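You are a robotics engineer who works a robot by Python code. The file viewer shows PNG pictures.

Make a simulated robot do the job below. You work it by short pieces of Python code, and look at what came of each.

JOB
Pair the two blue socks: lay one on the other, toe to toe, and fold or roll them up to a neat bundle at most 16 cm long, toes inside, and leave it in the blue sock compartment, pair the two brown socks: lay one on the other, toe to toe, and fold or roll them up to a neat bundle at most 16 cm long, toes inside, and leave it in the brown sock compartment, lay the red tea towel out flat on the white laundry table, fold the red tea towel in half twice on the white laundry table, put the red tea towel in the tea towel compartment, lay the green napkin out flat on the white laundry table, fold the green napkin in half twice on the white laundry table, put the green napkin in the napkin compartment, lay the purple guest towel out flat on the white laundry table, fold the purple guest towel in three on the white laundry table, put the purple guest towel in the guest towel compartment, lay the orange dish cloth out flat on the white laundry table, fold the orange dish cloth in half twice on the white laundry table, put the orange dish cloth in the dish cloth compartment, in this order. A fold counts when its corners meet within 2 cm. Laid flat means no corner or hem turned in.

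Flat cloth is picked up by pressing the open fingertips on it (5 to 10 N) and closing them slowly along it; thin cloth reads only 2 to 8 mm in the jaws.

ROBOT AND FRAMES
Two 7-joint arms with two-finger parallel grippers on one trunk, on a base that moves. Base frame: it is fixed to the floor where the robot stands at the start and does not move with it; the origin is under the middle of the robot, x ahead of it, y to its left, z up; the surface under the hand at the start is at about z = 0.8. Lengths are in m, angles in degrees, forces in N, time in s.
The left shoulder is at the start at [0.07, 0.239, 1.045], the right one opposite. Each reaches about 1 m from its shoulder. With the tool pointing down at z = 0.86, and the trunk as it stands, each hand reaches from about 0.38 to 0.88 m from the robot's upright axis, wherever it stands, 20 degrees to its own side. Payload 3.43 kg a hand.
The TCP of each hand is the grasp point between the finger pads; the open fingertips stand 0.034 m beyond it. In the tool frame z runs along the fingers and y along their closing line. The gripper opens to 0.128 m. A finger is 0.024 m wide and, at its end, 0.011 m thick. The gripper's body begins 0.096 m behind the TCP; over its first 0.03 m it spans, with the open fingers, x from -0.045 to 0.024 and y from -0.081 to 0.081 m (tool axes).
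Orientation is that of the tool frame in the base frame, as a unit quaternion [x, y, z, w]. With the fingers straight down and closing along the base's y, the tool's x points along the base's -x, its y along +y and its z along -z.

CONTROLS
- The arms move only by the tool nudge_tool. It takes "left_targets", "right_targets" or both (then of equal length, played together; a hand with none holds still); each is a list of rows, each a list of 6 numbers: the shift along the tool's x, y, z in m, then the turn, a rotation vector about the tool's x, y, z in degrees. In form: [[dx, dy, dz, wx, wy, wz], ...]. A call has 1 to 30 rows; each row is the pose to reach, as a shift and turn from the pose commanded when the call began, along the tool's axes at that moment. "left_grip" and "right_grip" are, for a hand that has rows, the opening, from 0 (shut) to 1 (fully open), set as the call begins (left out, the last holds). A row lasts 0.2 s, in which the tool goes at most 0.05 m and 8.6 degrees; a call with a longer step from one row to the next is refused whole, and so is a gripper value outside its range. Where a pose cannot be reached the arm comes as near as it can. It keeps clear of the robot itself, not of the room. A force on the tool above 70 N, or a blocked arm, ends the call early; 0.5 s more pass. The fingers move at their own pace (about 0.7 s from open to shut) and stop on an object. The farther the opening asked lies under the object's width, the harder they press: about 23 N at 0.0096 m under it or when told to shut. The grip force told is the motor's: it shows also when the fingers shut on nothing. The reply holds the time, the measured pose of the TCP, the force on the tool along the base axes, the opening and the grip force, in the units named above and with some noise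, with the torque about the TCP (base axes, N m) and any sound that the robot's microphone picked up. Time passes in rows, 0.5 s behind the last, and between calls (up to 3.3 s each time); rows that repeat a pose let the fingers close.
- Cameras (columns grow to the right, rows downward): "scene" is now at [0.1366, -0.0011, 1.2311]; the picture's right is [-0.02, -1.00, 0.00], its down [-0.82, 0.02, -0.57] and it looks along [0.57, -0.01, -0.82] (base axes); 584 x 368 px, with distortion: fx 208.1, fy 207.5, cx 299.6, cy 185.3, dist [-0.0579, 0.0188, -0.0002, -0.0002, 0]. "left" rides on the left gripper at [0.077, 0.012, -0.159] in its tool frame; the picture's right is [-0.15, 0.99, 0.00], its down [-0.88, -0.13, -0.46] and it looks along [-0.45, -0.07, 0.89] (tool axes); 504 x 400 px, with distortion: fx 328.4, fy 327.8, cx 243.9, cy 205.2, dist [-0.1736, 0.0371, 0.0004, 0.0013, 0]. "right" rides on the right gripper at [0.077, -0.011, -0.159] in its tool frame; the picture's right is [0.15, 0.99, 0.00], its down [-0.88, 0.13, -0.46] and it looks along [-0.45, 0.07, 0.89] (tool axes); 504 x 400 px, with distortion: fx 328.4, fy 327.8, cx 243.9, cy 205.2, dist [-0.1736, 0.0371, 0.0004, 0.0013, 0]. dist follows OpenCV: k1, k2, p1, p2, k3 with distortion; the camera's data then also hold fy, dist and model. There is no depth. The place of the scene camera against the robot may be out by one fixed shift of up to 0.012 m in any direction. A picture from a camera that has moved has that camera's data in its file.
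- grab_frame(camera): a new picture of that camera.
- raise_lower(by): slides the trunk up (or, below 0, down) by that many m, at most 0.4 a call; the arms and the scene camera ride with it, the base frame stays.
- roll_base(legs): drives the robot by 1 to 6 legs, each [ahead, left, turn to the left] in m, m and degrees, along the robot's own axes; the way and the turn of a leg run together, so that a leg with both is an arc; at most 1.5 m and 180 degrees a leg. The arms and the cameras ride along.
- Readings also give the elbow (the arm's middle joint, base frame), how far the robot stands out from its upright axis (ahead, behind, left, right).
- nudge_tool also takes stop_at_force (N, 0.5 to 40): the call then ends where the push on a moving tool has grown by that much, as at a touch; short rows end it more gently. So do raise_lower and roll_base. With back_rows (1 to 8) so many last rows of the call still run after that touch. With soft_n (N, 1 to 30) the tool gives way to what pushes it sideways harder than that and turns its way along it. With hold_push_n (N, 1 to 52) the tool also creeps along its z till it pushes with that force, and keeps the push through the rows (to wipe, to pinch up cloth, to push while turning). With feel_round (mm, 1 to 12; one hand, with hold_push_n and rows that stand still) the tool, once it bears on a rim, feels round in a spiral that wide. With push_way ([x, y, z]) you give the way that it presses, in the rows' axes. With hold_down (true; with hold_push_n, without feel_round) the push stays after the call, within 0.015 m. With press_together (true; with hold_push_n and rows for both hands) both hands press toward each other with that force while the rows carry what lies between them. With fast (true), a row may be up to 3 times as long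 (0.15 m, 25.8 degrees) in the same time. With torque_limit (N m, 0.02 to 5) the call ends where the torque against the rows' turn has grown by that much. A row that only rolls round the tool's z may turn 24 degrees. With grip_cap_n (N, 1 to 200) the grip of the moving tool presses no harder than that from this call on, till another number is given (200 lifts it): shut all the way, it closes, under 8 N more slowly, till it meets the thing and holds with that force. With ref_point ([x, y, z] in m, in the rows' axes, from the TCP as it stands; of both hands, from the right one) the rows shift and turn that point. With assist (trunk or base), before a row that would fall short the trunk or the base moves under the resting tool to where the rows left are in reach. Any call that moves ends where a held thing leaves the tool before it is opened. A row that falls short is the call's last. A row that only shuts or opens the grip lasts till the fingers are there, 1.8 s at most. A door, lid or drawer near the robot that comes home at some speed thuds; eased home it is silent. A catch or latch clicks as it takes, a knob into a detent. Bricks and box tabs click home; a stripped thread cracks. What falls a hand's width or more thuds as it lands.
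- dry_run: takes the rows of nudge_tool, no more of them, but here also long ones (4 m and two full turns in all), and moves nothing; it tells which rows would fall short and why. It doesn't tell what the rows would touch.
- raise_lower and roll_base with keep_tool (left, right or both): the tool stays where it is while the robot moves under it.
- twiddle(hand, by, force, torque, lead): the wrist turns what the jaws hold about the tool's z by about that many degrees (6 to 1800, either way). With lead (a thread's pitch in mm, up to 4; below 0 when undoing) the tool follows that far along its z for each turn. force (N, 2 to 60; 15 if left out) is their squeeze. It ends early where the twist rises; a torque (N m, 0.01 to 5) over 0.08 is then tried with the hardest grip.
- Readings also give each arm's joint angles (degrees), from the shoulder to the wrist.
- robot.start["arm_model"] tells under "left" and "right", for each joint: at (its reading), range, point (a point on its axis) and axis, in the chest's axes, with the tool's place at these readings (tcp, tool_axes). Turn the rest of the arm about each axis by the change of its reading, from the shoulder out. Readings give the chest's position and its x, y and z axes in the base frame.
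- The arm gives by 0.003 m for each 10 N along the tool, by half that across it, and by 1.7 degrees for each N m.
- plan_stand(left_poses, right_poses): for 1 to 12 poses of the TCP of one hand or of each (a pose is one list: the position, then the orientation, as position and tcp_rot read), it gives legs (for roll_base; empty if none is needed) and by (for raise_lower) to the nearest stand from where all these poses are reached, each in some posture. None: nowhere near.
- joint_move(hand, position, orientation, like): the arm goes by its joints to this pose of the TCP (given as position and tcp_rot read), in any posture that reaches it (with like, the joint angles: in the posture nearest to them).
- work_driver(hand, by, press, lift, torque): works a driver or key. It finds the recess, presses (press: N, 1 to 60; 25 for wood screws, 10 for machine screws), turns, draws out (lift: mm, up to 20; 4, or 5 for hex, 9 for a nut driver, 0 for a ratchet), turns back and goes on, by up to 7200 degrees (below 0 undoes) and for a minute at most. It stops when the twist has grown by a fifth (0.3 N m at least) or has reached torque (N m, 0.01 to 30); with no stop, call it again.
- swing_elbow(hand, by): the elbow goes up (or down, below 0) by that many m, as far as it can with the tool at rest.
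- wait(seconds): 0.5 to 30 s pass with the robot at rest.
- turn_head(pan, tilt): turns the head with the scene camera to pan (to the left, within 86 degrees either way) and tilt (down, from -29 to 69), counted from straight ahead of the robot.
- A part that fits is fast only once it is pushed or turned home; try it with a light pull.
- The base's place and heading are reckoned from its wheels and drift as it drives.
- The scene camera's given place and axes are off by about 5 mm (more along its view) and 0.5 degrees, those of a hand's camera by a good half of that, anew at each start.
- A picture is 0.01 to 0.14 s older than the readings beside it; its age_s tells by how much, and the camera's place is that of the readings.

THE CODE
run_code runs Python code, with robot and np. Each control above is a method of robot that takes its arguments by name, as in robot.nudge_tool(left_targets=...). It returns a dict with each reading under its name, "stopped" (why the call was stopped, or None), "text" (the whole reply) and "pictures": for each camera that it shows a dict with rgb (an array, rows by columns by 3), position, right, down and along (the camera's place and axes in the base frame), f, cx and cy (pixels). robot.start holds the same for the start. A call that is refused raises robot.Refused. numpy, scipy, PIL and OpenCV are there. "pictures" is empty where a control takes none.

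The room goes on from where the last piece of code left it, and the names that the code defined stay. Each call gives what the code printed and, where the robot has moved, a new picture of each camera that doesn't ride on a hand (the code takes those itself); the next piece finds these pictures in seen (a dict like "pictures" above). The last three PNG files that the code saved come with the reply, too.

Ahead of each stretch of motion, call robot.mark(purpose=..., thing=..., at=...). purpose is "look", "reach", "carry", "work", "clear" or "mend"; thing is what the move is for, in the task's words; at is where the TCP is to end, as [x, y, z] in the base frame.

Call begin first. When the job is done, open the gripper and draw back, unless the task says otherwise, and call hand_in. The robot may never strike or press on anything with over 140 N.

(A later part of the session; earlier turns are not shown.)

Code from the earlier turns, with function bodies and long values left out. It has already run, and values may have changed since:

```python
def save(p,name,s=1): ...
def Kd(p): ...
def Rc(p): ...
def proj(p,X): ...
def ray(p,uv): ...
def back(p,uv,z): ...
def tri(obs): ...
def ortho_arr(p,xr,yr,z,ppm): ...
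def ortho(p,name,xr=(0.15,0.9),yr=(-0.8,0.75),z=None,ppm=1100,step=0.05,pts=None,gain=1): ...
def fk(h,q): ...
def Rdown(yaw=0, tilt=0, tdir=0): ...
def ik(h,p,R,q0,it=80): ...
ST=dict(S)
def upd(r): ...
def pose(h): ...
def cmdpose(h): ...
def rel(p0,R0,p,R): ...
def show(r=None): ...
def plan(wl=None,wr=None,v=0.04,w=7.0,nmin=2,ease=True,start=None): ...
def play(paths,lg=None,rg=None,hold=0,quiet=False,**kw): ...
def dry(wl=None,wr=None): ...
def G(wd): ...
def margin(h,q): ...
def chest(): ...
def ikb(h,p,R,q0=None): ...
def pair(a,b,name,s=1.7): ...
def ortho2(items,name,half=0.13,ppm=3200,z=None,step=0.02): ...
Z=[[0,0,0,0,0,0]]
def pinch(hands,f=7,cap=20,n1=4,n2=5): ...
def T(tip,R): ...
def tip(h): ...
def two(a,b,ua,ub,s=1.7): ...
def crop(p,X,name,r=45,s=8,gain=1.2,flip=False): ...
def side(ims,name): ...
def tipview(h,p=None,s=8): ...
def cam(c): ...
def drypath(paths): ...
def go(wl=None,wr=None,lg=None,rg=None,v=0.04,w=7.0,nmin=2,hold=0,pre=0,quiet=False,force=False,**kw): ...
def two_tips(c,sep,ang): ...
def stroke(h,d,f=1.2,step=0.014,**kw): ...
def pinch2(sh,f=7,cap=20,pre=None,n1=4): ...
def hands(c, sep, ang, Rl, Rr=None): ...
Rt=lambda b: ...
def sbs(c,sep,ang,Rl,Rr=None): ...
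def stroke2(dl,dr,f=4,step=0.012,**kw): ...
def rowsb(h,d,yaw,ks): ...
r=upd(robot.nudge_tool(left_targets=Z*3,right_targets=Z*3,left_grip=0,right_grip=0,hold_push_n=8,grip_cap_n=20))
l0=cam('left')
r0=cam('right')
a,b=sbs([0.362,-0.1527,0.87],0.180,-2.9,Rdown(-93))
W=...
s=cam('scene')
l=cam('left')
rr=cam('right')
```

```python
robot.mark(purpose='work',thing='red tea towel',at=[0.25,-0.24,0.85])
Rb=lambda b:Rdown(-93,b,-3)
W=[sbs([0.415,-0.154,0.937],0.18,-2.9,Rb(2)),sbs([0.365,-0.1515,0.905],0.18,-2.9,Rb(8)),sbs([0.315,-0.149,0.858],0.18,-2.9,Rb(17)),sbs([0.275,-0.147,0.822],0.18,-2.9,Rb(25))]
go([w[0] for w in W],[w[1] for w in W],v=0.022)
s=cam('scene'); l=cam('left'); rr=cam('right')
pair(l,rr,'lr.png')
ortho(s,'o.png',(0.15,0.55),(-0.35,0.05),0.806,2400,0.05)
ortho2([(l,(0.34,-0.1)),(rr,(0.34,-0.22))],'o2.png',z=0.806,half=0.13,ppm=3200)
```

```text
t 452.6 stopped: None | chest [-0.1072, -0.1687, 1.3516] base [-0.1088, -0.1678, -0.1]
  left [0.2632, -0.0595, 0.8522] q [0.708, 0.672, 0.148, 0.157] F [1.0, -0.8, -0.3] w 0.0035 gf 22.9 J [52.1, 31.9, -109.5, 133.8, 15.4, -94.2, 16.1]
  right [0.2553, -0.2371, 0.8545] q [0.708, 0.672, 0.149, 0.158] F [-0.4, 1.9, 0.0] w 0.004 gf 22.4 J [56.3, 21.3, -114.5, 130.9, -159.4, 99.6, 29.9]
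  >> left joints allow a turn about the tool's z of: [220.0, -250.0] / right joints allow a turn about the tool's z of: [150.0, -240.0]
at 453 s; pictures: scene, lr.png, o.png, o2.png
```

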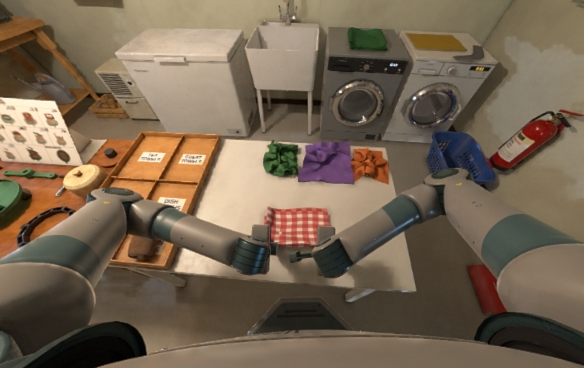

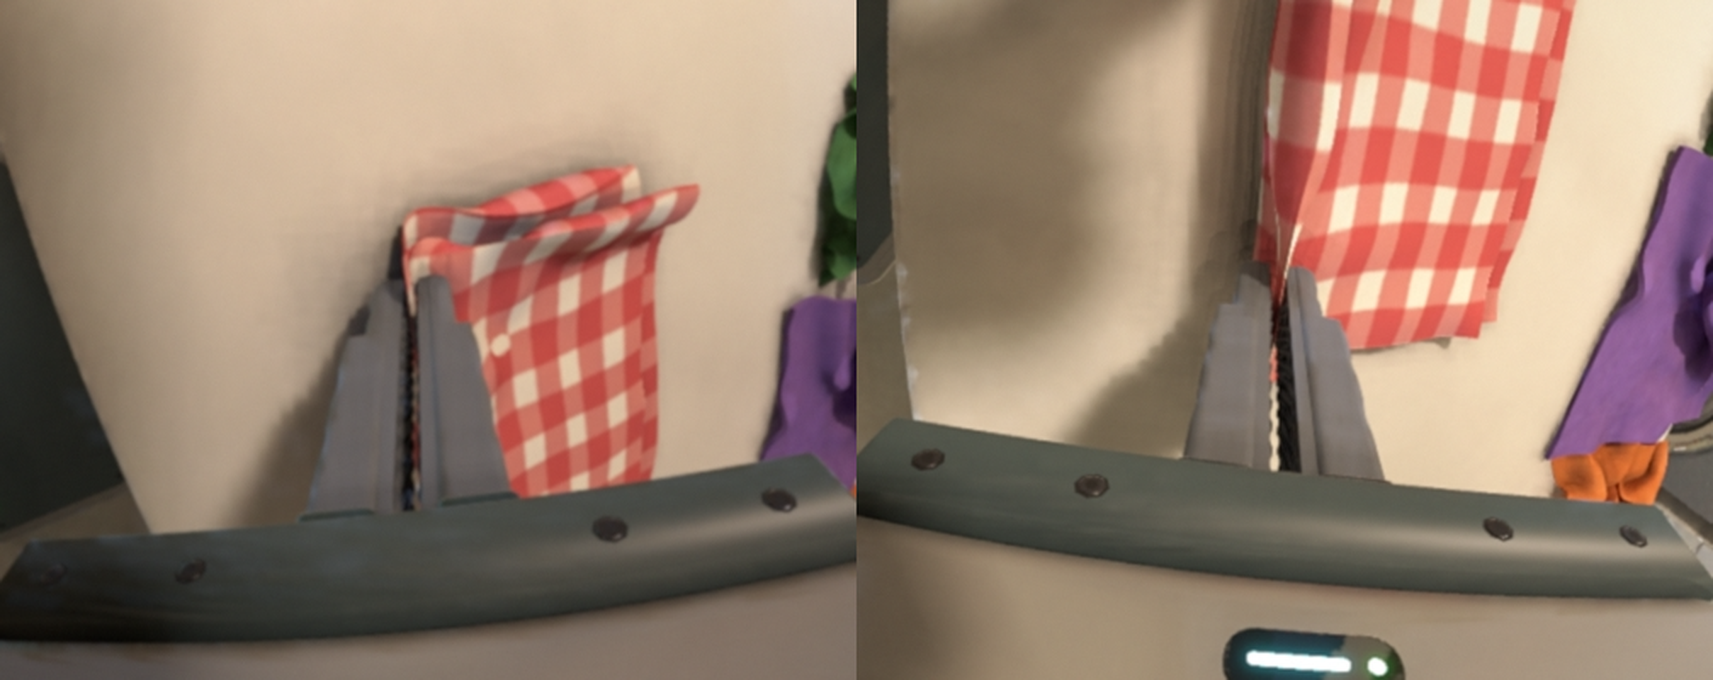

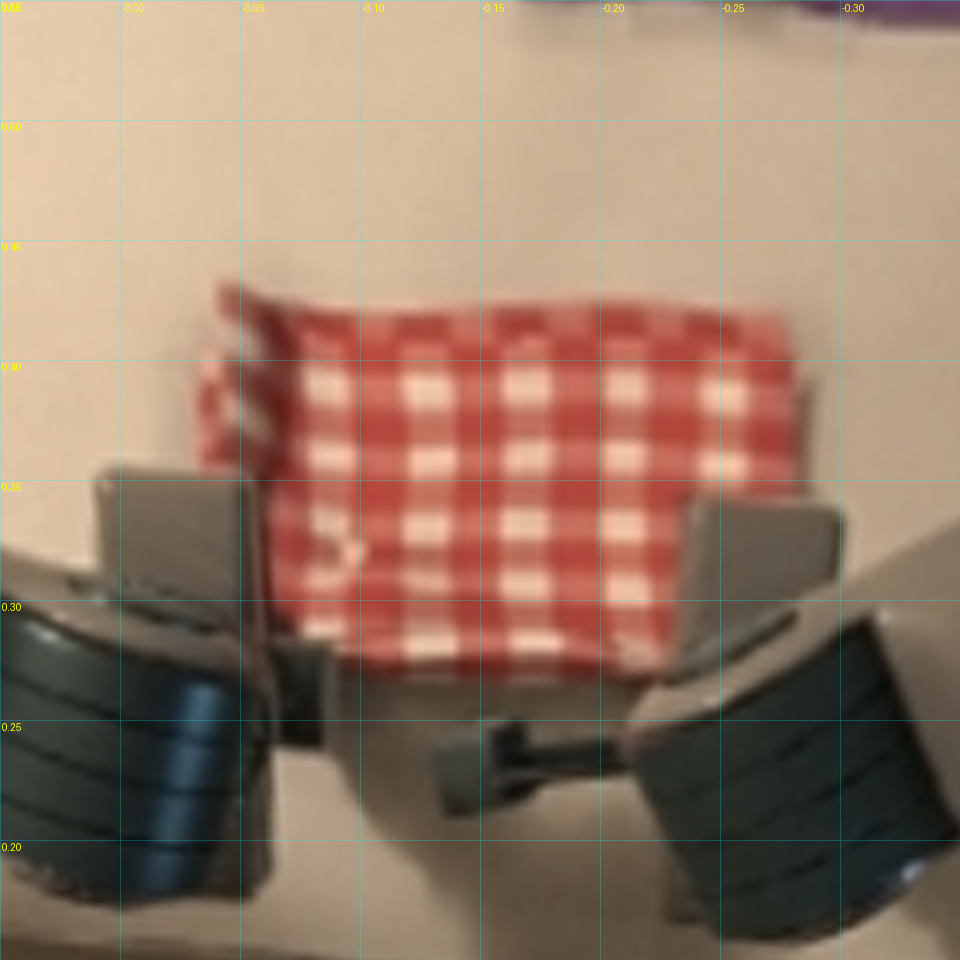

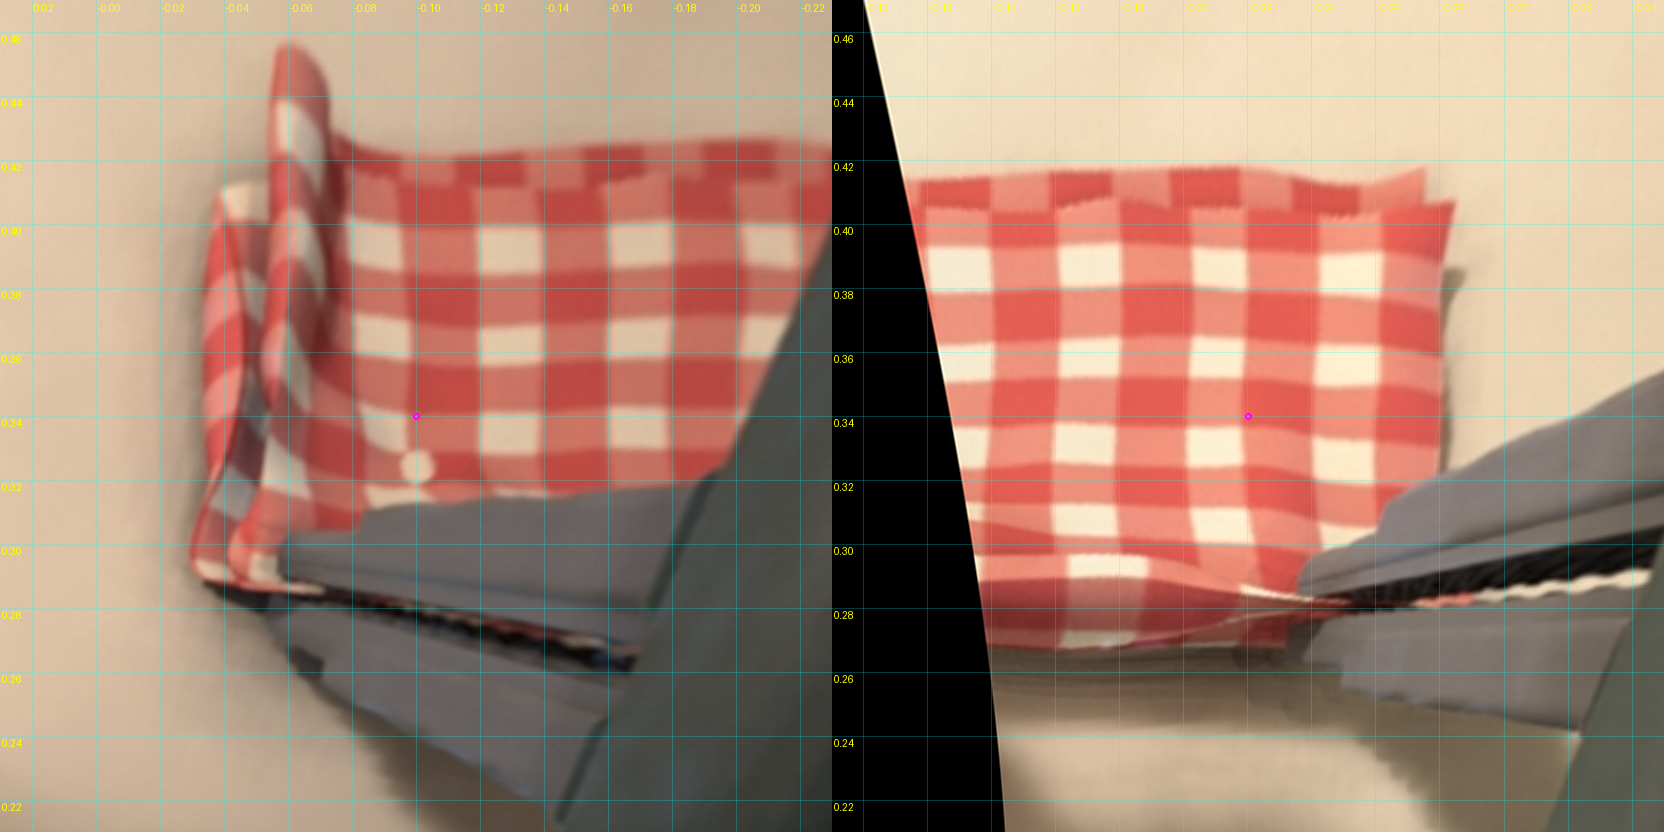

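```python
robot.mark(purpose='clear',thing='red tea towel',at=[0.27,-0.24,0.9])
W=[sbs([0.268,-0.1465,0.819],0.18,-2.9,Rb(25))]
go([w[0] for w in W],[w[1] for w in W],v=0.01,quiet=True)
W=[sbs([0.258,-0.146,0.845],0.18,-2.9,Rb(20)),sbs([0.272,-0.147,0.875],0.18,-2.9,Rb(3))]
go([w[0] for w in W],[w[1] for w in W],lg=G(0.04),rg=G(0.04),v=0.022,pre=1)
s=cam('scene'); l=cam('left'); rr=cam('right')
pair(l,rr,'lr.png')
ortho(s,'o.png',(0.15,0.55),(-0.35,0.05),0.806,2400,0.05)
ortho2([(l,(0.33,-0.1)),(rr,(0.33,-0.22))],'o2.png',z=0.808,half=0.13,ppm=3200)
```

```text
t 455.8 stopped: None | chest [-0.1079, -0.1686, 1.3507] base [-0.1088, -0.1678, -0.1]
  left [0.2747, -0.0549, 0.9092] q [0.726, 0.687, 0.018, 0.022] F [0.2, 0.3, 0.6] w 0.0398 gf 0.0 J [62.5, 34.0, -98.2, 131.6, 53.9, -88.4, 6.9]
  right [0.2675, -0.2374, 0.909] q [0.725, 0.689, 0.017, 0.018] F [0.6, -0.7, 0.5] w 0.0403 gf 0.0 J [63.7, 26.0, -99.8, 129.0, -124.6, 90.0, 18.2]
  >> left joints allow a turn about the tool's z of: [210.0, -190.0] / right joints allow a turn about the tool's z of: [170.0, -220.0]
at 456 s; pictures: scene, lr.png, o.png, o2.png
```

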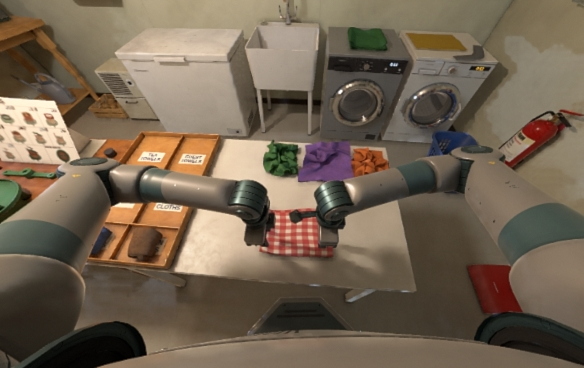

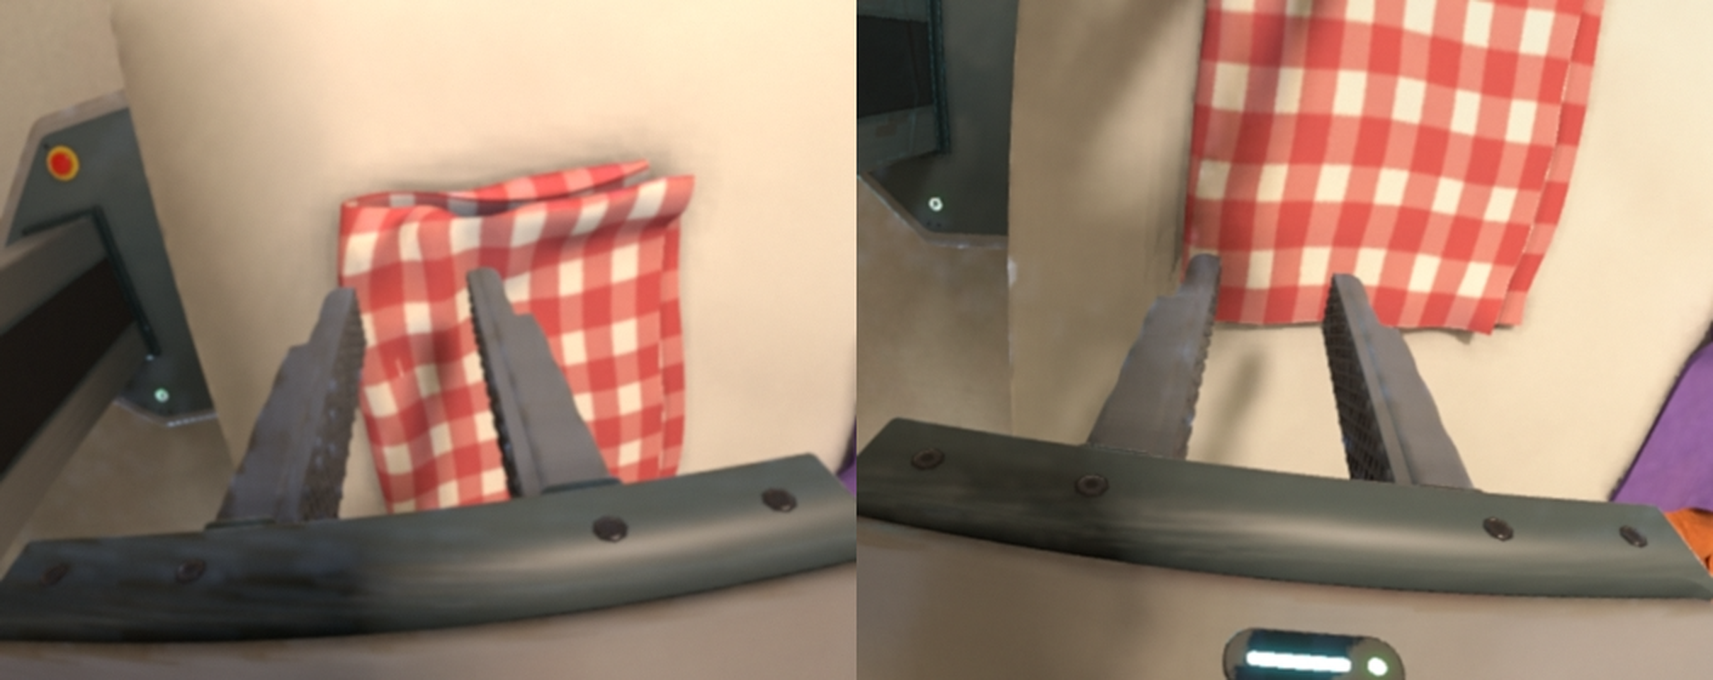

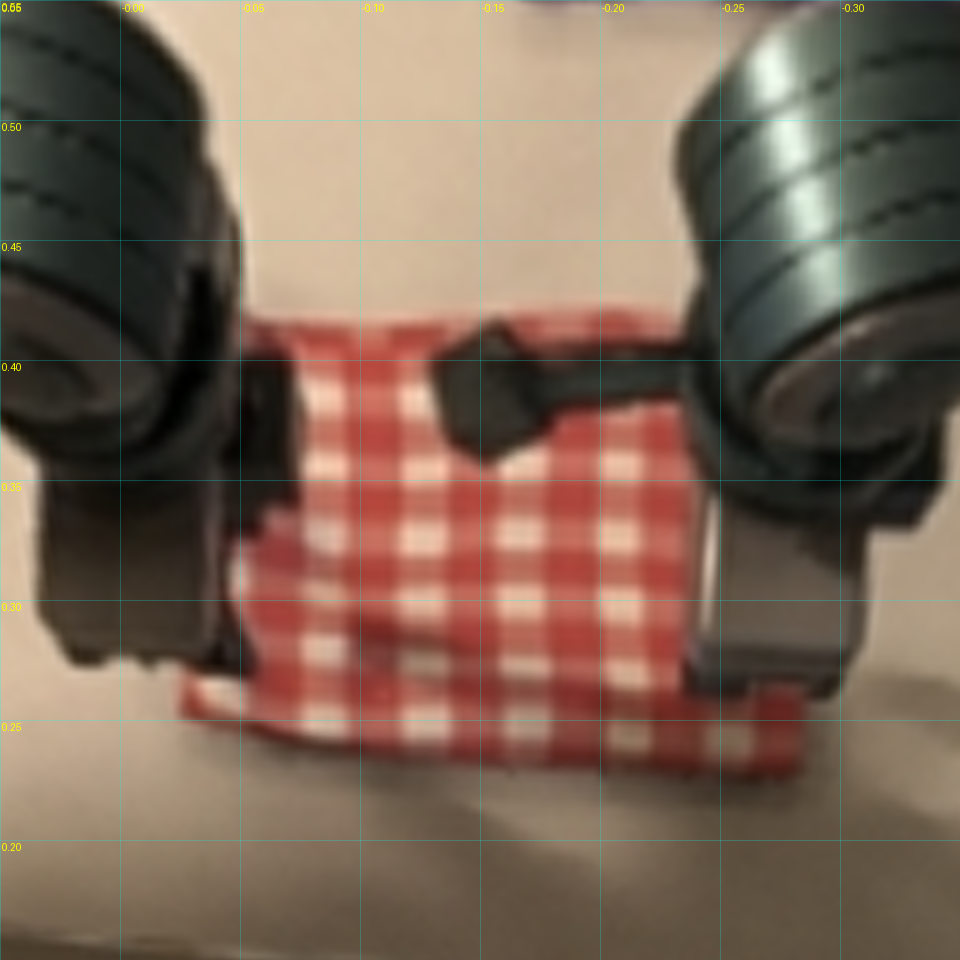

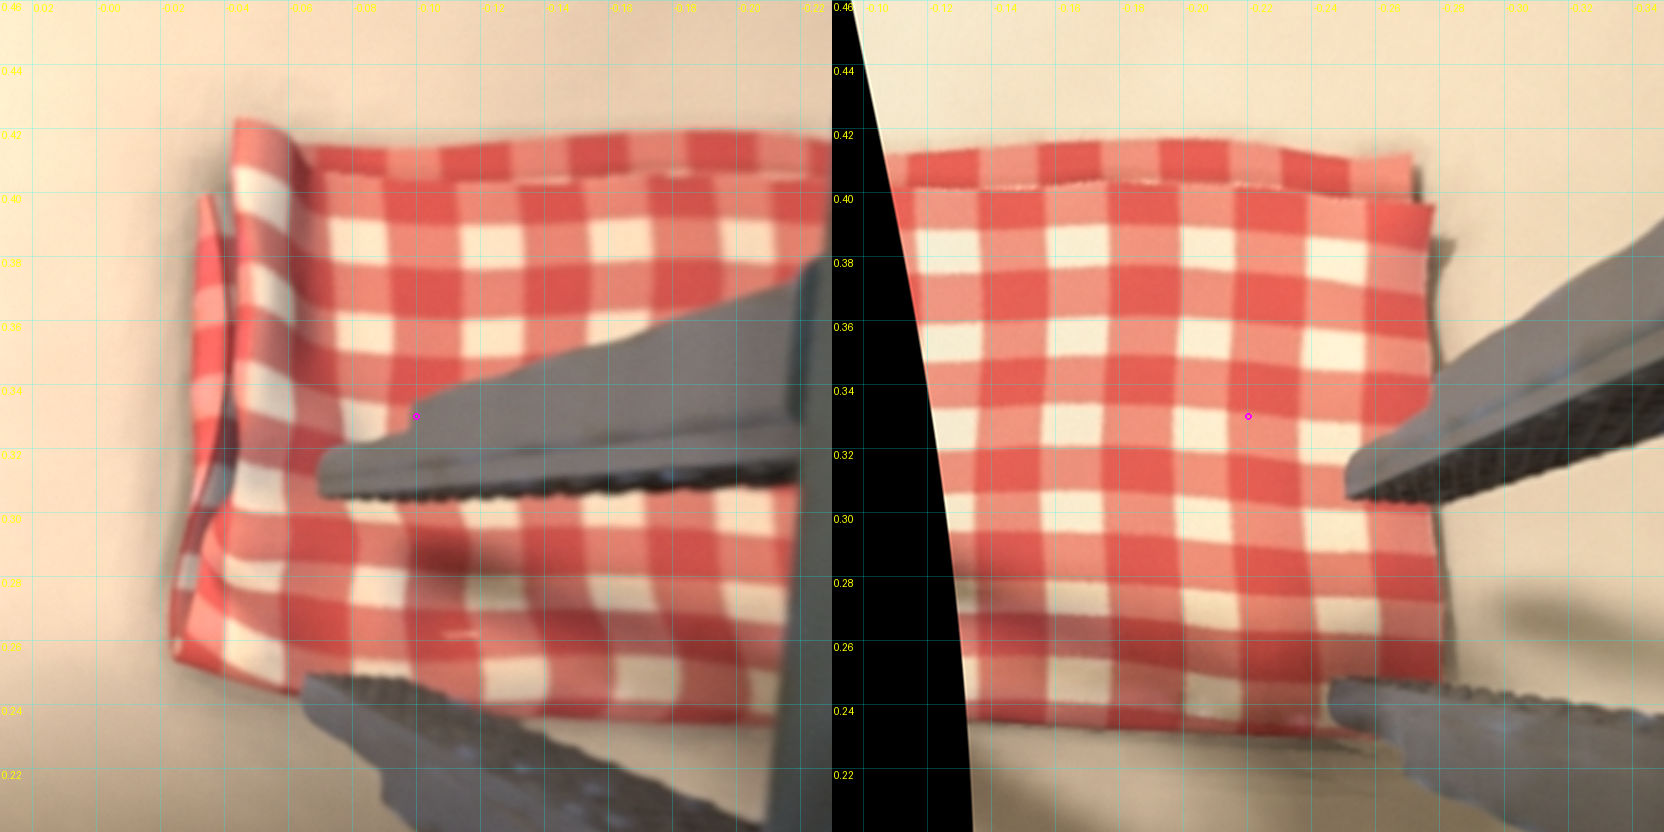

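```python
robot.mark(purpose='mend',thing='red tea towel',at=[0.405,-0.257,0.85])
Rf=Rdown(-93,5,177)
go(None,[T([0.35,-0.25,0.865],Rdown(-93)),T([0.40,-0.257,0.84],Rf),T([0.403,-0.257,0.822],Rf)],rg=G(0.02),v=0.03)
rr=cam('right')
save(rr,'r.png',2)
ortho2([(rr,(0.39,-0.25))],'o2.png',z=0.806,half=0.07,ppm=6500,step=0.01)
print([k for k in ST if 'torque' in k])
```

```text
t 457.6 stopped: None | chest [-0.1059, -0.1676, 1.3512] base [-0.1088, -0.1678, -0.1]
  left [0.2747, -0.0554, 0.9094] q [0.726, 0.687, 0.018, 0.022] F [0.5, -1.0, -0.1] w 0.0398 gf 0.0 J [62.4, 33.9, -98.3, 131.5, 53.7, -88.4, 7.0]
  right [0.4055, -0.258, 0.8546] q [0.724, 0.688, -0.032, -0.032] F [-0.7, -0.1, 0.8] w 0.02 gf 0.1 J [65.3, 25.9, -96.6, 98.5, -110.2, 77.9, -11.5]
  >> right joints allow a turn about the tool's z of: [210.0, -160.0]
['left_torque', 'right_torque']
at 458 s; pictures: scene, r.png, o2.png
```

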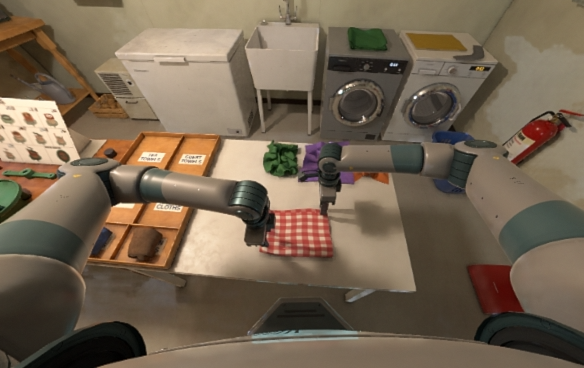

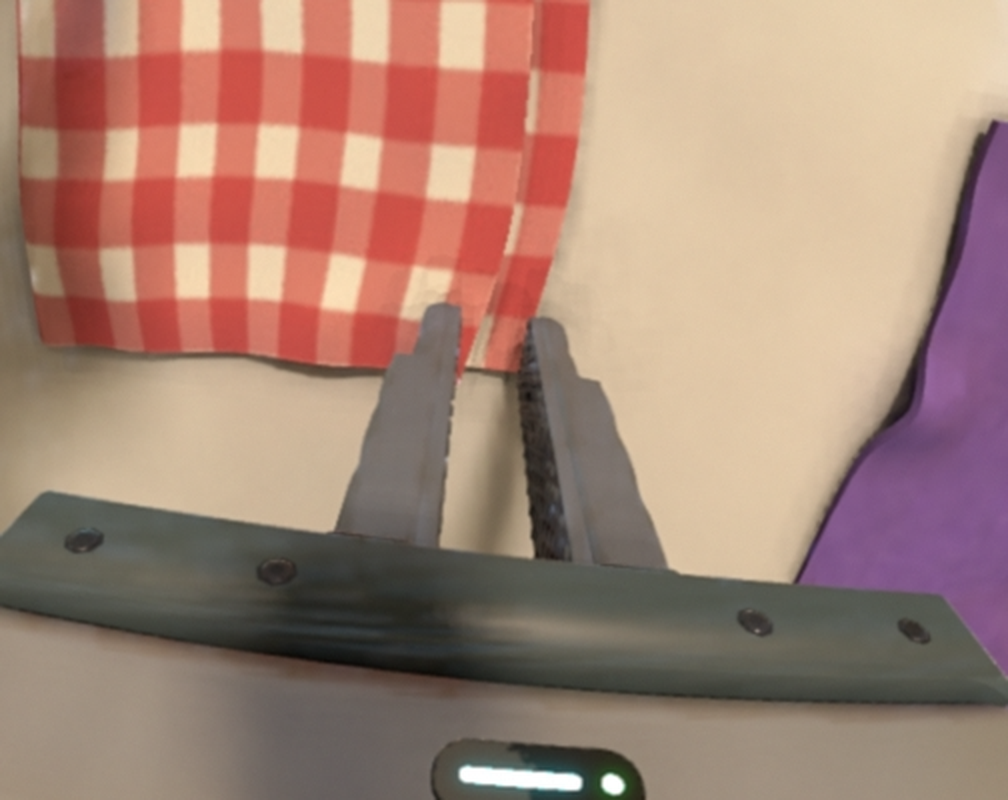

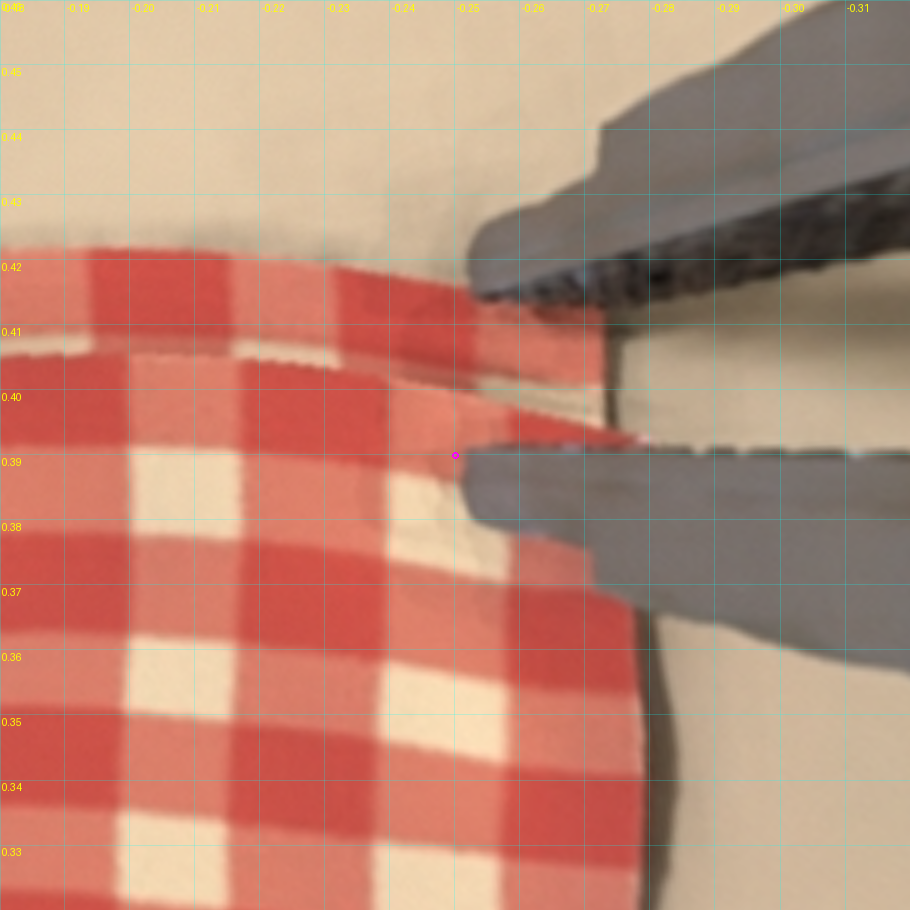

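```python
Rf=Rdown(-99,4,171)
go(None,[T([0.4055,-0.258,0.806],Rf)],rg=G(0.022),v=0.012,quiet=True)
robot.mark(purpose='work',thing='red tea towel',at=[0.416,-0.259,0.836])
r=upd(robot.nudge_tool(right_targets=Z*4,hold_push_n=4)); show(r); print(ST['right_torque'])
r=upd(robot.nudge_tool(right_targets=[[0,0.006,0,0,0,0],[0,0.0085,0,0,0,0],[0,0.0085,0,0,0,0]],right_grip=G(0.005),hold_push_n=4)); show(r); print(ST['right_torque'])
rr=cam('right')
save(rr,'r.png',2)
ortho2([(rr,(0.39,-0.25))],'o2.png',z=0.806,half=0.07,ppm=6500,step=0.01)
```

```text
t 459.8 stopped: None | chest [-0.1062, -0.1675, 1.3512] base [-0.1088, -0.1678, -0.1]
  left [0.2746, -0.0553, 0.9094] q [0.726, 0.687, 0.018, 0.022] F [-0.9, 0.3, 0.3] w 0.0398 gf 0.0 J [62.4, 33.9, -98.2, 131.5, 53.7, -88.4, 7.0]
  right [0.4087, -0.2581, 0.8371] q [0.761, 0.648, -0.021, -0.025] F [0.0, -0.6, 4.6] w 0.0223 gf 0.3 J [63.3, 25.8, -96.3, 97.3, -113.2, 76.4, -5.7]
  >> right joints allow a turn about the tool's z of: [210.0, -170.0]
[0.01, 0.07, 0.01]
t 461.1 stopped: None | chest [-0.1063, -0.1673, 1.3511] base [-0.1088, -0.1677, -0.1]
  left [0.2747, -0.0551, 0.9093] q [0.726, 0.687, 0.018, 0.022] F [-0.1, -0.2, 0.0] w 0.0398 gf 0.1 J [62.4, 33.9, -98.2, 131.5, 53.7, -88.4, 6.9]
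  right [0.4146, -0.2587, 0.8359] q [0.761, 0.648, -0.021, -0.027] F [-0.7, 0.9, 4.3] w 0.0045 gf 0.3 J [63.5, 25.7, -96.0, 95.8, -112.5, 76.1, -7.2]
  >> right joints allow a turn about the tool's z of: [220.0, -170.0]
[0.02, 0.07, 0.01]
at 461 s; pictures: scene, r.png, o2.png
```

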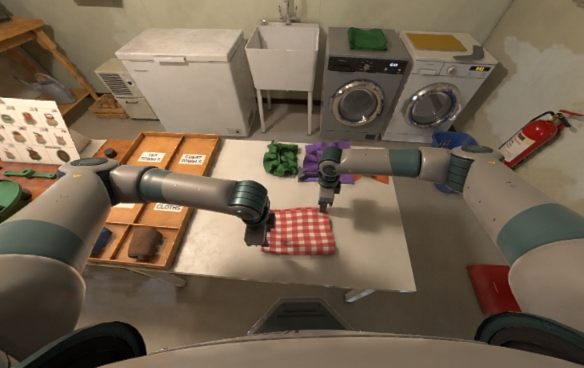

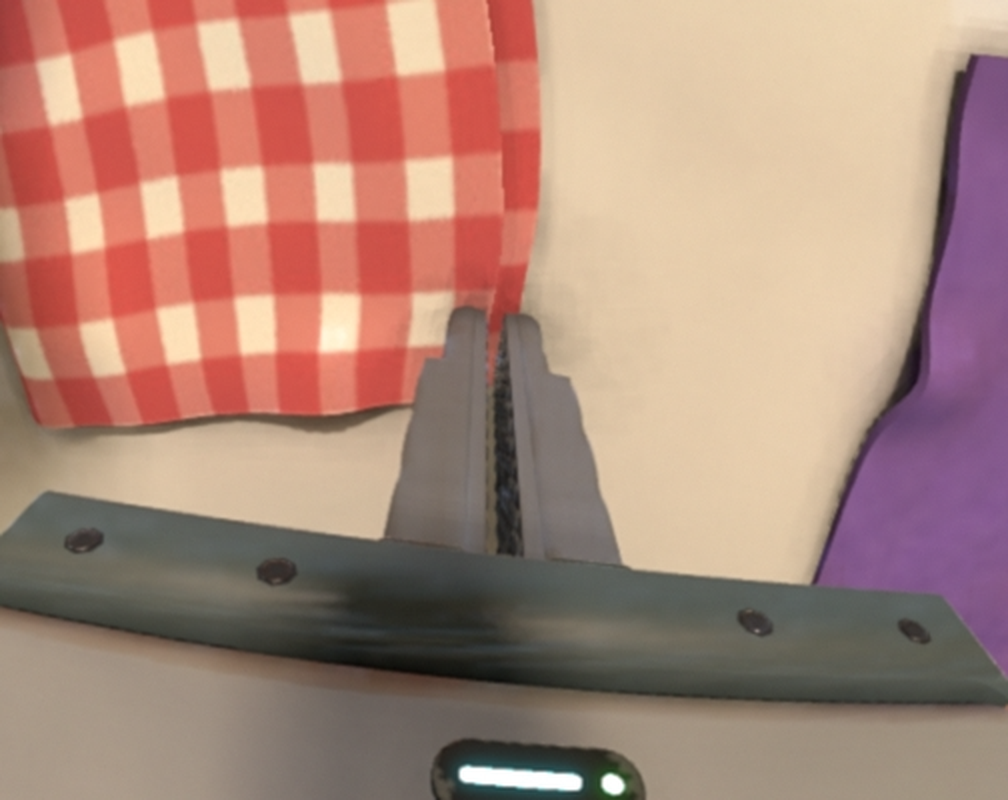

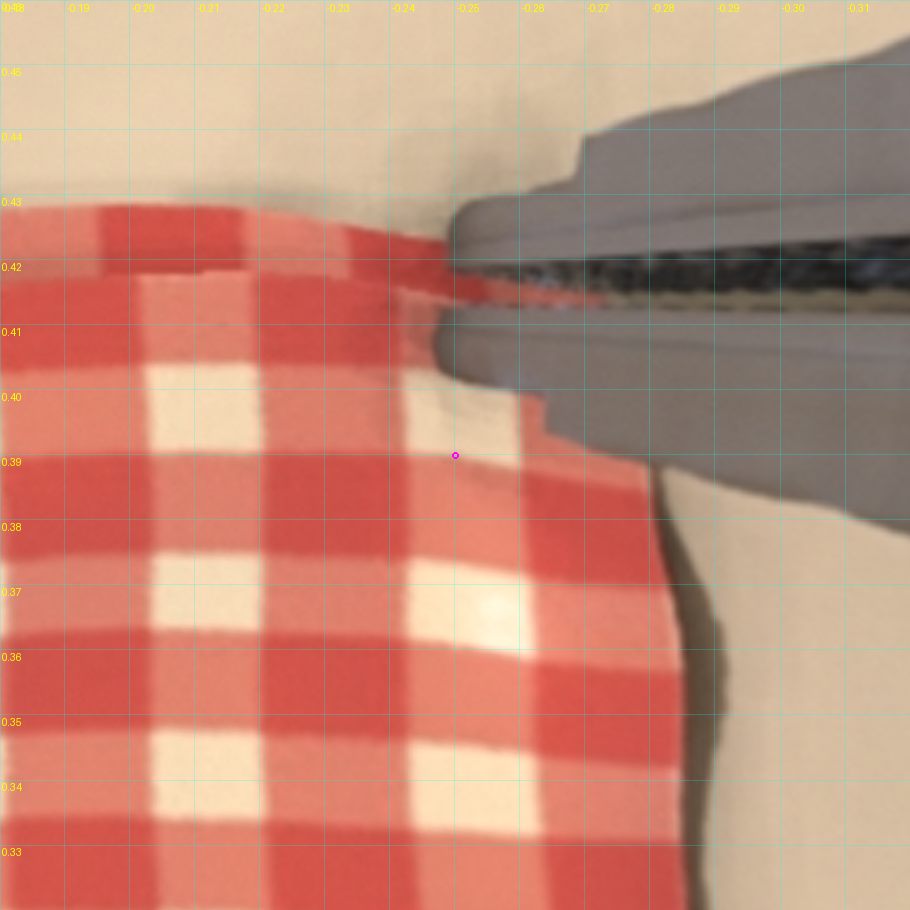

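```python
robot.mark(purpose='reach',thing='red tea towel',at=[0.277,-0.24,0.87])
pr,Rr=cmdpose('right'); Rp=Rdown(-93,3,-3)
go([T([0.275,-0.062,0.872],Rp),T([0.278,-0.066,0.86],Rp),T([0.28,-0.068,0.845],Rp)],[(pr+[-0.002,0,0.028],Rr),T([0.33,-0.248,0.858],Rp),T([0.278,-0.243,0.845],Rp)],v=0.03)
s=cam('scene'); l=cam('left'); rr=cam('right')
ortho2([(l,(0.33,-0.1)),(rr,(0.33,-0.22))],'o2.png',z=0.808,half=0.13,ppm=3200)
```

```text
t 463.1 stopped: None | chest [-0.1062, -0.1676, 1.3511] base [-0.1088, -0.1678, -0.1]
  left [0.279, -0.0686, 0.8765] q [0.724, 0.69, 0.02, 0.017] F [-0.4, 0.3, -0.3] w 0.0398 gf 0.1 J [59.9, 31.5, -99.5, 126.8, 51.1, -87.0, 6.4]
  right [0.2798, -0.2437, 0.878] q [0.725, 0.688, 0.017, 0.018] F [0.1, -0.7, 0.0] w 0.0041 gf 0.0 J [61.2, 27.2, -100.6, 124.8, -127.6, 87.0, 14.2]
  >> left joints allow a turn about the tool's z of: [210.0, -190.0] / right joints allow a turn about the tool's z of: [180.0, -220.0]
at 463 s; pictures: scene, o2.png
```

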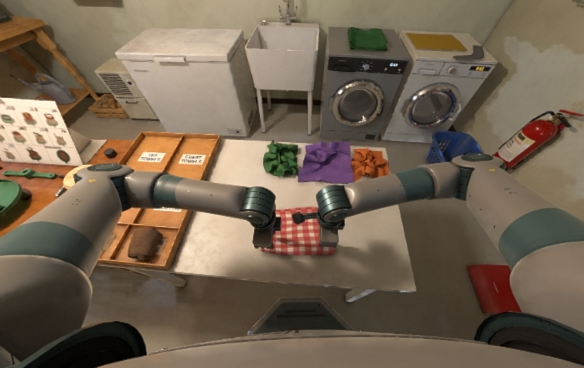

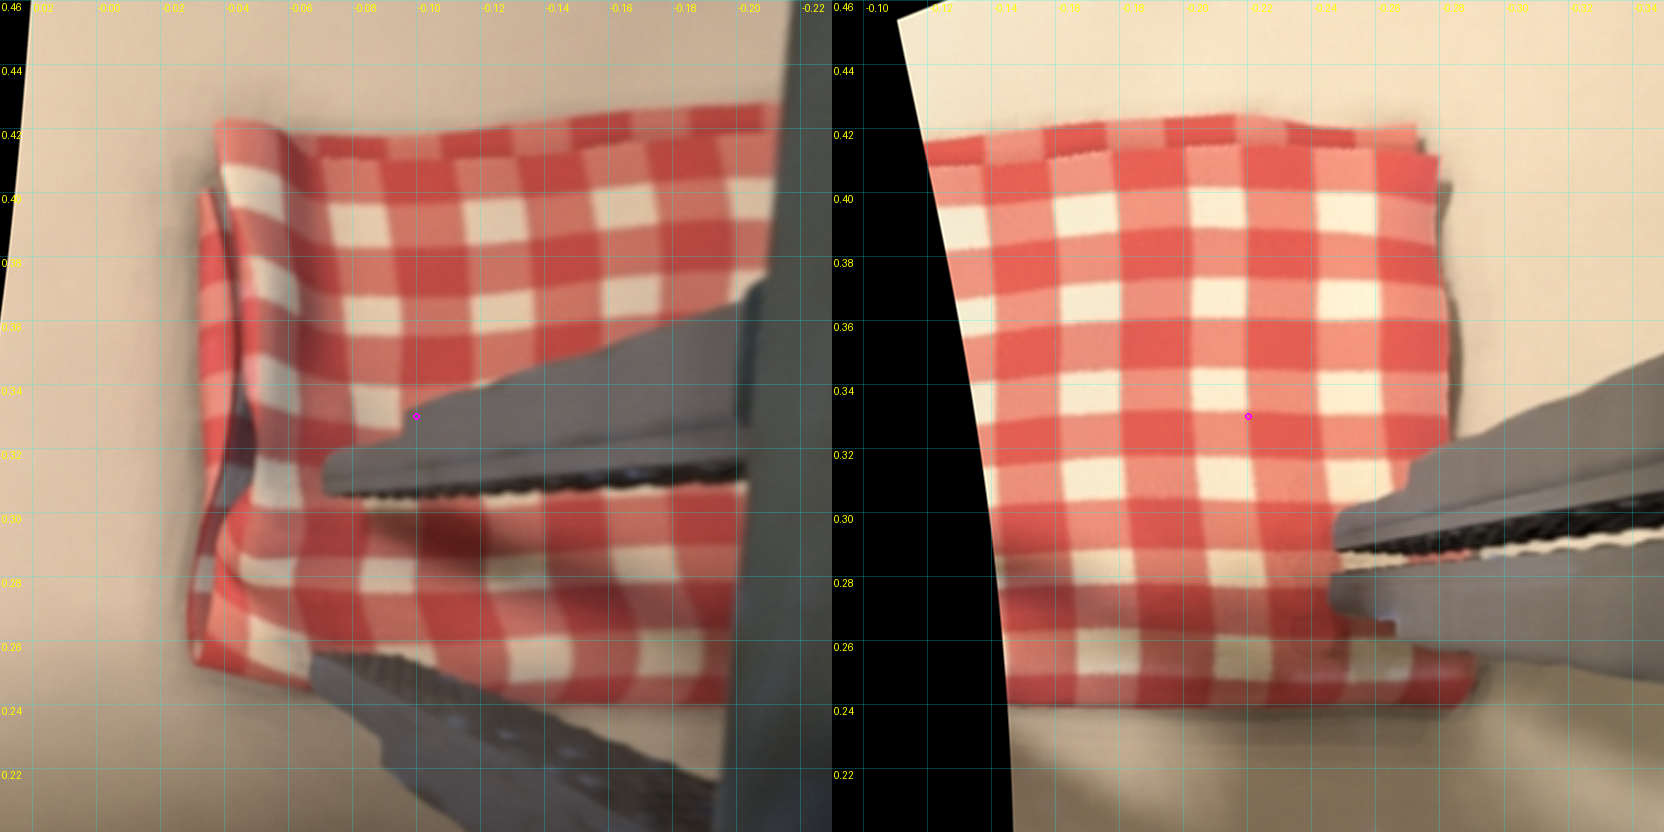

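```python
go([T([0.278,-0.069,0.83],Rp),T([0.278,-0.069,0.807],Rp)],[T([0.2745,-0.243,0.83],Rp),T([0.2745,-0.243,0.807],Rp)],lg=G(0.08),rg=G(0.08),v=0.015,pre=1,quiet=True)
robot.mark(purpose='work',thing='red tea towel',at=[0.273,-0.243,0.836])
r=upd(robot.nudge_tool(left_targets=Z*3,right_targets=Z*3,hold_push_n=8)); show(r); print(ST['left_torque'],ST['right_torque'])
r=upd(robot.nudge_tool(left_targets=Z*3,right_targets=Z*3,left_grip=G(0.028),right_grip=G(0.028),hold_push_n=8,grip_cap_n=20)); show(r)
s=cam('scene'); l=cam('left'); rr=cam('right')
pair(l,rr,'lr.png')
ortho2([(l,(0.31,-0.1)),(rr,(0.31,-0.22))],'o2.png',z=0.808,half=0.13,ppm=3200)
```

```text
t 466.1 stopped: None | chest [-0.1076, -0.1698, 1.3523] base [-0.1088, -0.1678, -0.1]
  left [0.2753, -0.0687, 0.8372] q [0.727, 0.687, 0.016, 0.018] F [1.6, 1.0, 5.9] w 0.0792 gf 0.1 J [56.4, 31.4, -101.3, 122.3, 47.0, -83.0, 3.9]
  right [0.2704, -0.2419, 0.8364] q [0.726, 0.687, 0.019, 0.019] F [0.0, -1.4, 9.4] w 0.0804 gf 0.0 J [57.9, 26.5, -103.5, 121.0, -132.4, 83.8, 13.8]
  >> left joints allow a turn about the tool's z of: [210.0, -210.0] / right joints allow a turn about the tool's z of: [200.0, -220.0]
[0.08, 0.2, -0.03] [-0.02, 0.39, 0.02]
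t 468.4 stopped: None | chest [-0.1075, -0.17, 1.3519] base [-0.1088, -0.1678, -0.1]
  left [0.2786, -0.0691, 0.8364] q [0.727, 0.686, 0.018, 0.021] F [0.8, -0.5, 7.1] w 0.0291 gf 2.7 J [56.4, 31.4, -101.3, 122.4, 46.6, -83.0, 3.8]
  right [0.2715, -0.2417, 0.8367] q [0.725, 0.688, 0.02, 0.023] F [2.0, -0.6, 8.3] w 0.0296 gf 3.4 J [57.9, 26.3, -103.5, 121.1, -132.9, 84.1, 13.9]
  >> left joints allow a turn about the tool's z of: [210.0, -210.0] / right joints allow a turn about the tool's z of: [200.0, -220.0]
at 469 s; pictures: scene, lr.png, o2.png
```

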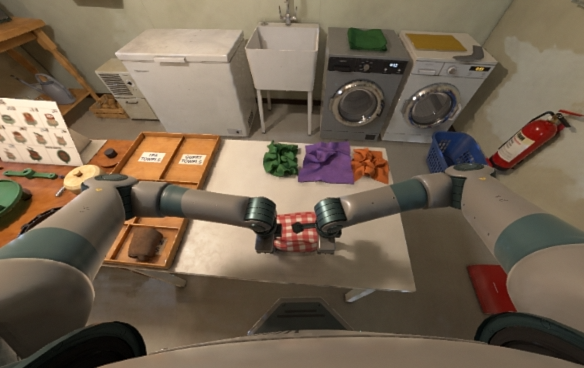

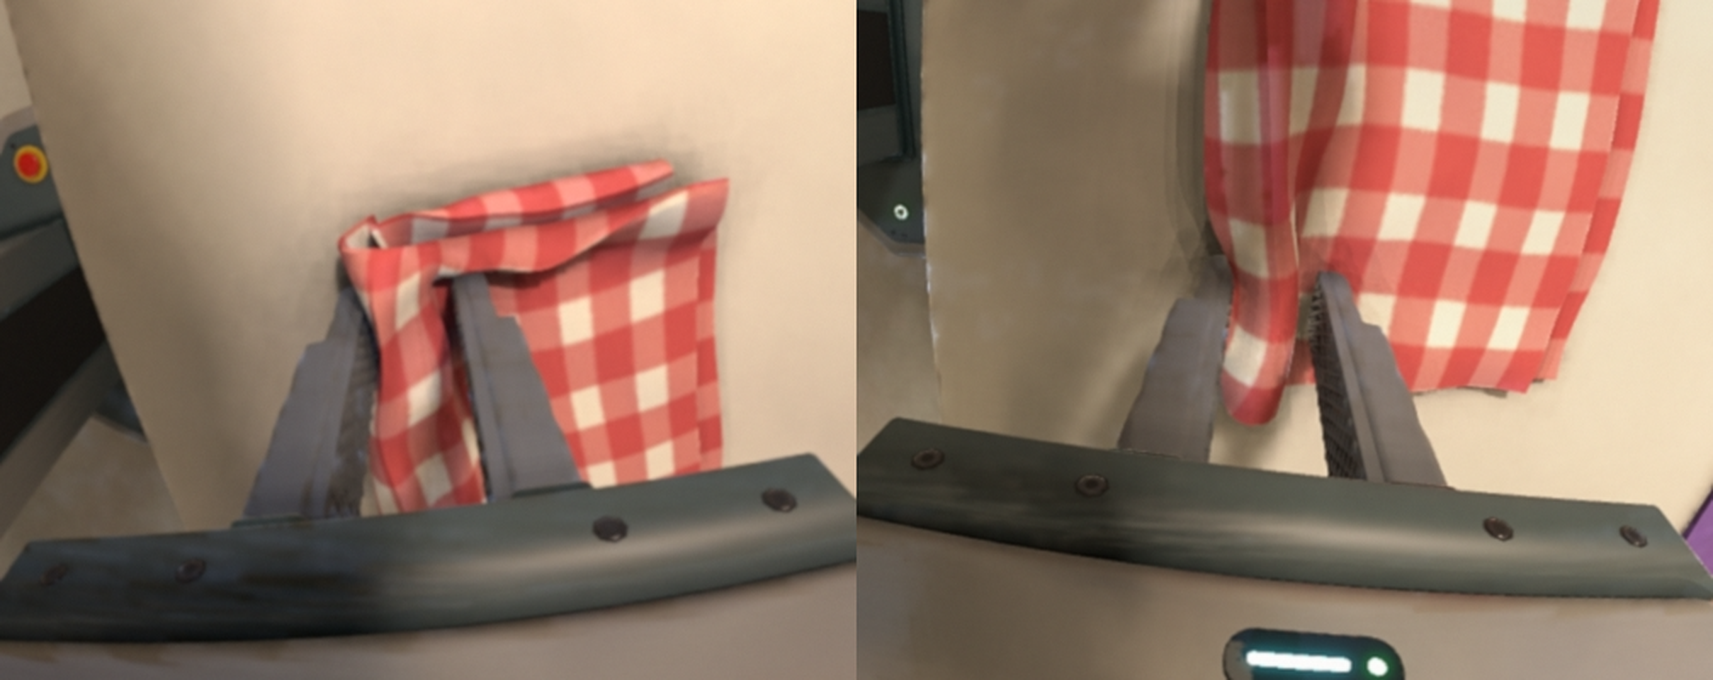

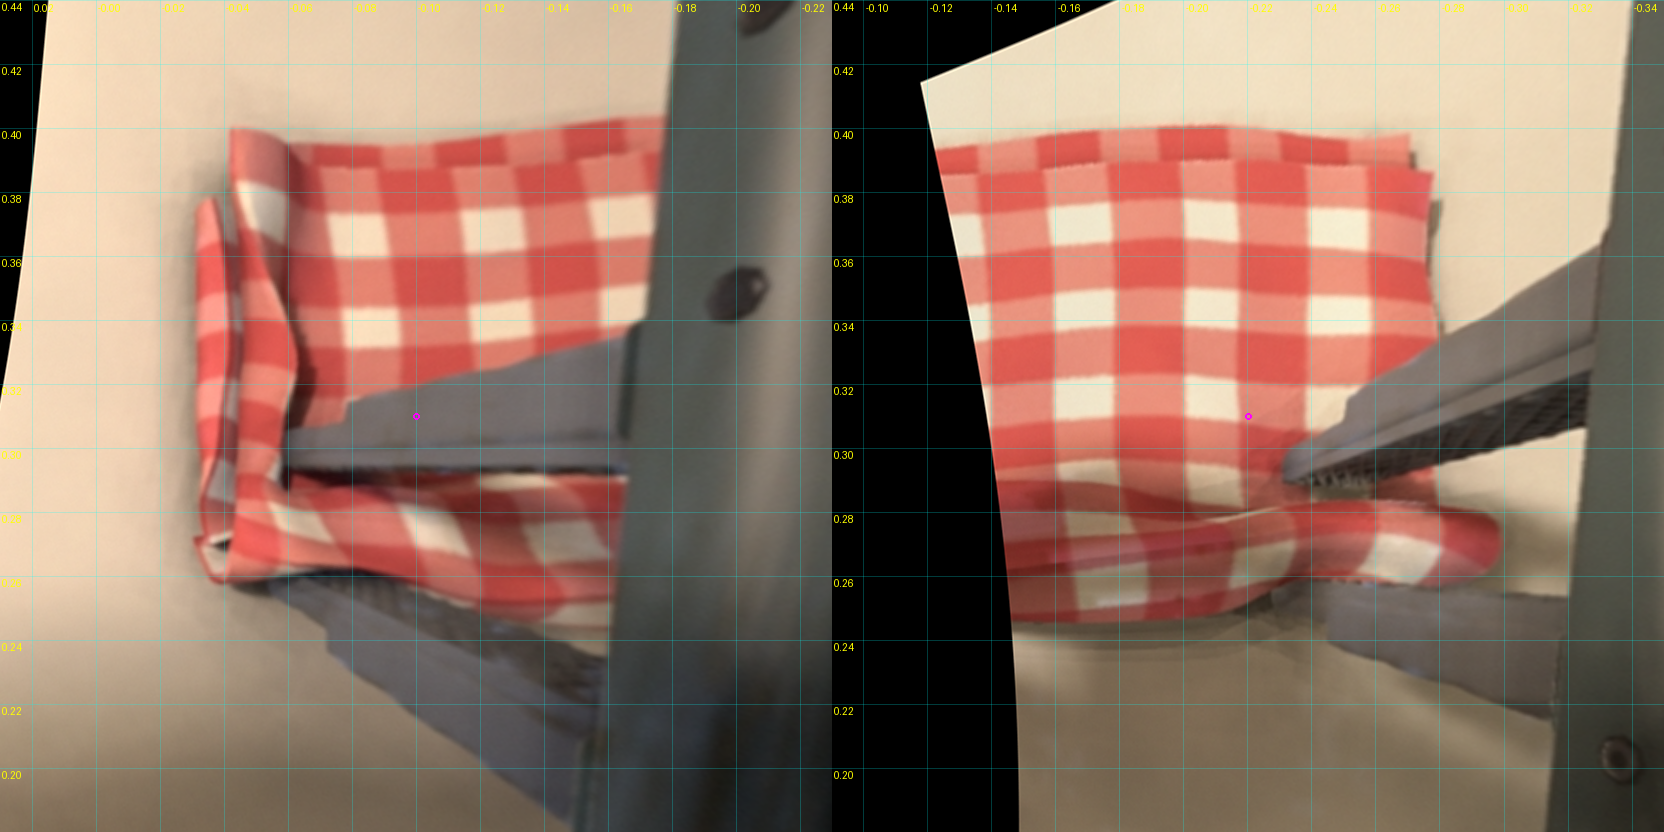

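```python
r=upd(robot.nudge_tool(left_targets=Z*5,right_targets=Z*5,left_grip=0,right_grip=0,hold_push_n=6,grip_cap_n=20)); show(r)
l0=cam('left'); r0=cam('right')
robot.mark(purpose='mend',thing='red tea towel',at=[0.43,-0.25,0.85])
W=[sbs([0.285,-0.156,0.87],0.1735,-2.3,Rp),sbs([0.29,-0.156,0.93],0.174,-2.3,Rdown(-93)),sbs([0.29,-0.156,0.945],0.174,-2.3,Rdown(-93))]
go([w[0] for w in W],[w[1] for w in W],v=0.025)
s=cam('scene'); l=cam('left'); rr=cam('right')
pair(l0,r0,'lr0.png');pair(l,rr,'lr.png'); crop(s,[0.29,-0.16,0.87],'c.png',60,7)
```

```text
t 470.6 stopped: None | chest [-0.1078, -0.1697, 1.3519] base [-0.1089, -0.1677, -0.1]
  left [0.2755, -0.0673, 0.8368] q [0.727, 0.686, 0.019, 0.019] F [-0.6, -1.6, 3.4] w 0.0069 gf 19.4 J [56.4, 31.2, -101.2, 122.4, 46.9, -83.3, 4.0]
  right [0.2714, -0.2422, 0.839] q [0.726, 0.687, 0.022, 0.021] F [0.1, 0.7, 6.9] w 0.0088 gf 16.7 J [57.9, 26.5, -103.3, 121.4, -132.8, 84.0, 14.2]
  >> left joints allow a turn about the tool's z of: [210.0, -210.0] / right joints allow a turn about the tool's z of: [200.0, -220.0]
t 472.4 stopped: None | chest [-0.1074, -0.1679, 1.351] base [-0.1089, -0.1678, -0.1]
  left [0.2948, -0.0693, 0.9775] q [0.724, 0.689, -0.003, 0.003] F [0.2, 0.5, -0.2] w 0.0068 gf 19.7 J [68.5, 32.1, -90.8, 131.5, 67.9, -92.6, 6.4]
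  right [0.286, -0.2423, 0.979] q [0.726, 0.688, -0.003, -0.002] F [0.3, 0.0, -0.2] w 0.0069 gf 19.0 J [70.2, 27.3, -93.1, 130.2, -111.0, 92.1, 15.8]
  >> left joints allow a turn about the tool's z of: [190.0, -170.0] / right joints allow a turn about the tool's z of: [160.0, -200.0]
at 473 s; pictures: scene, lr0.png, lr.png, c.png
```

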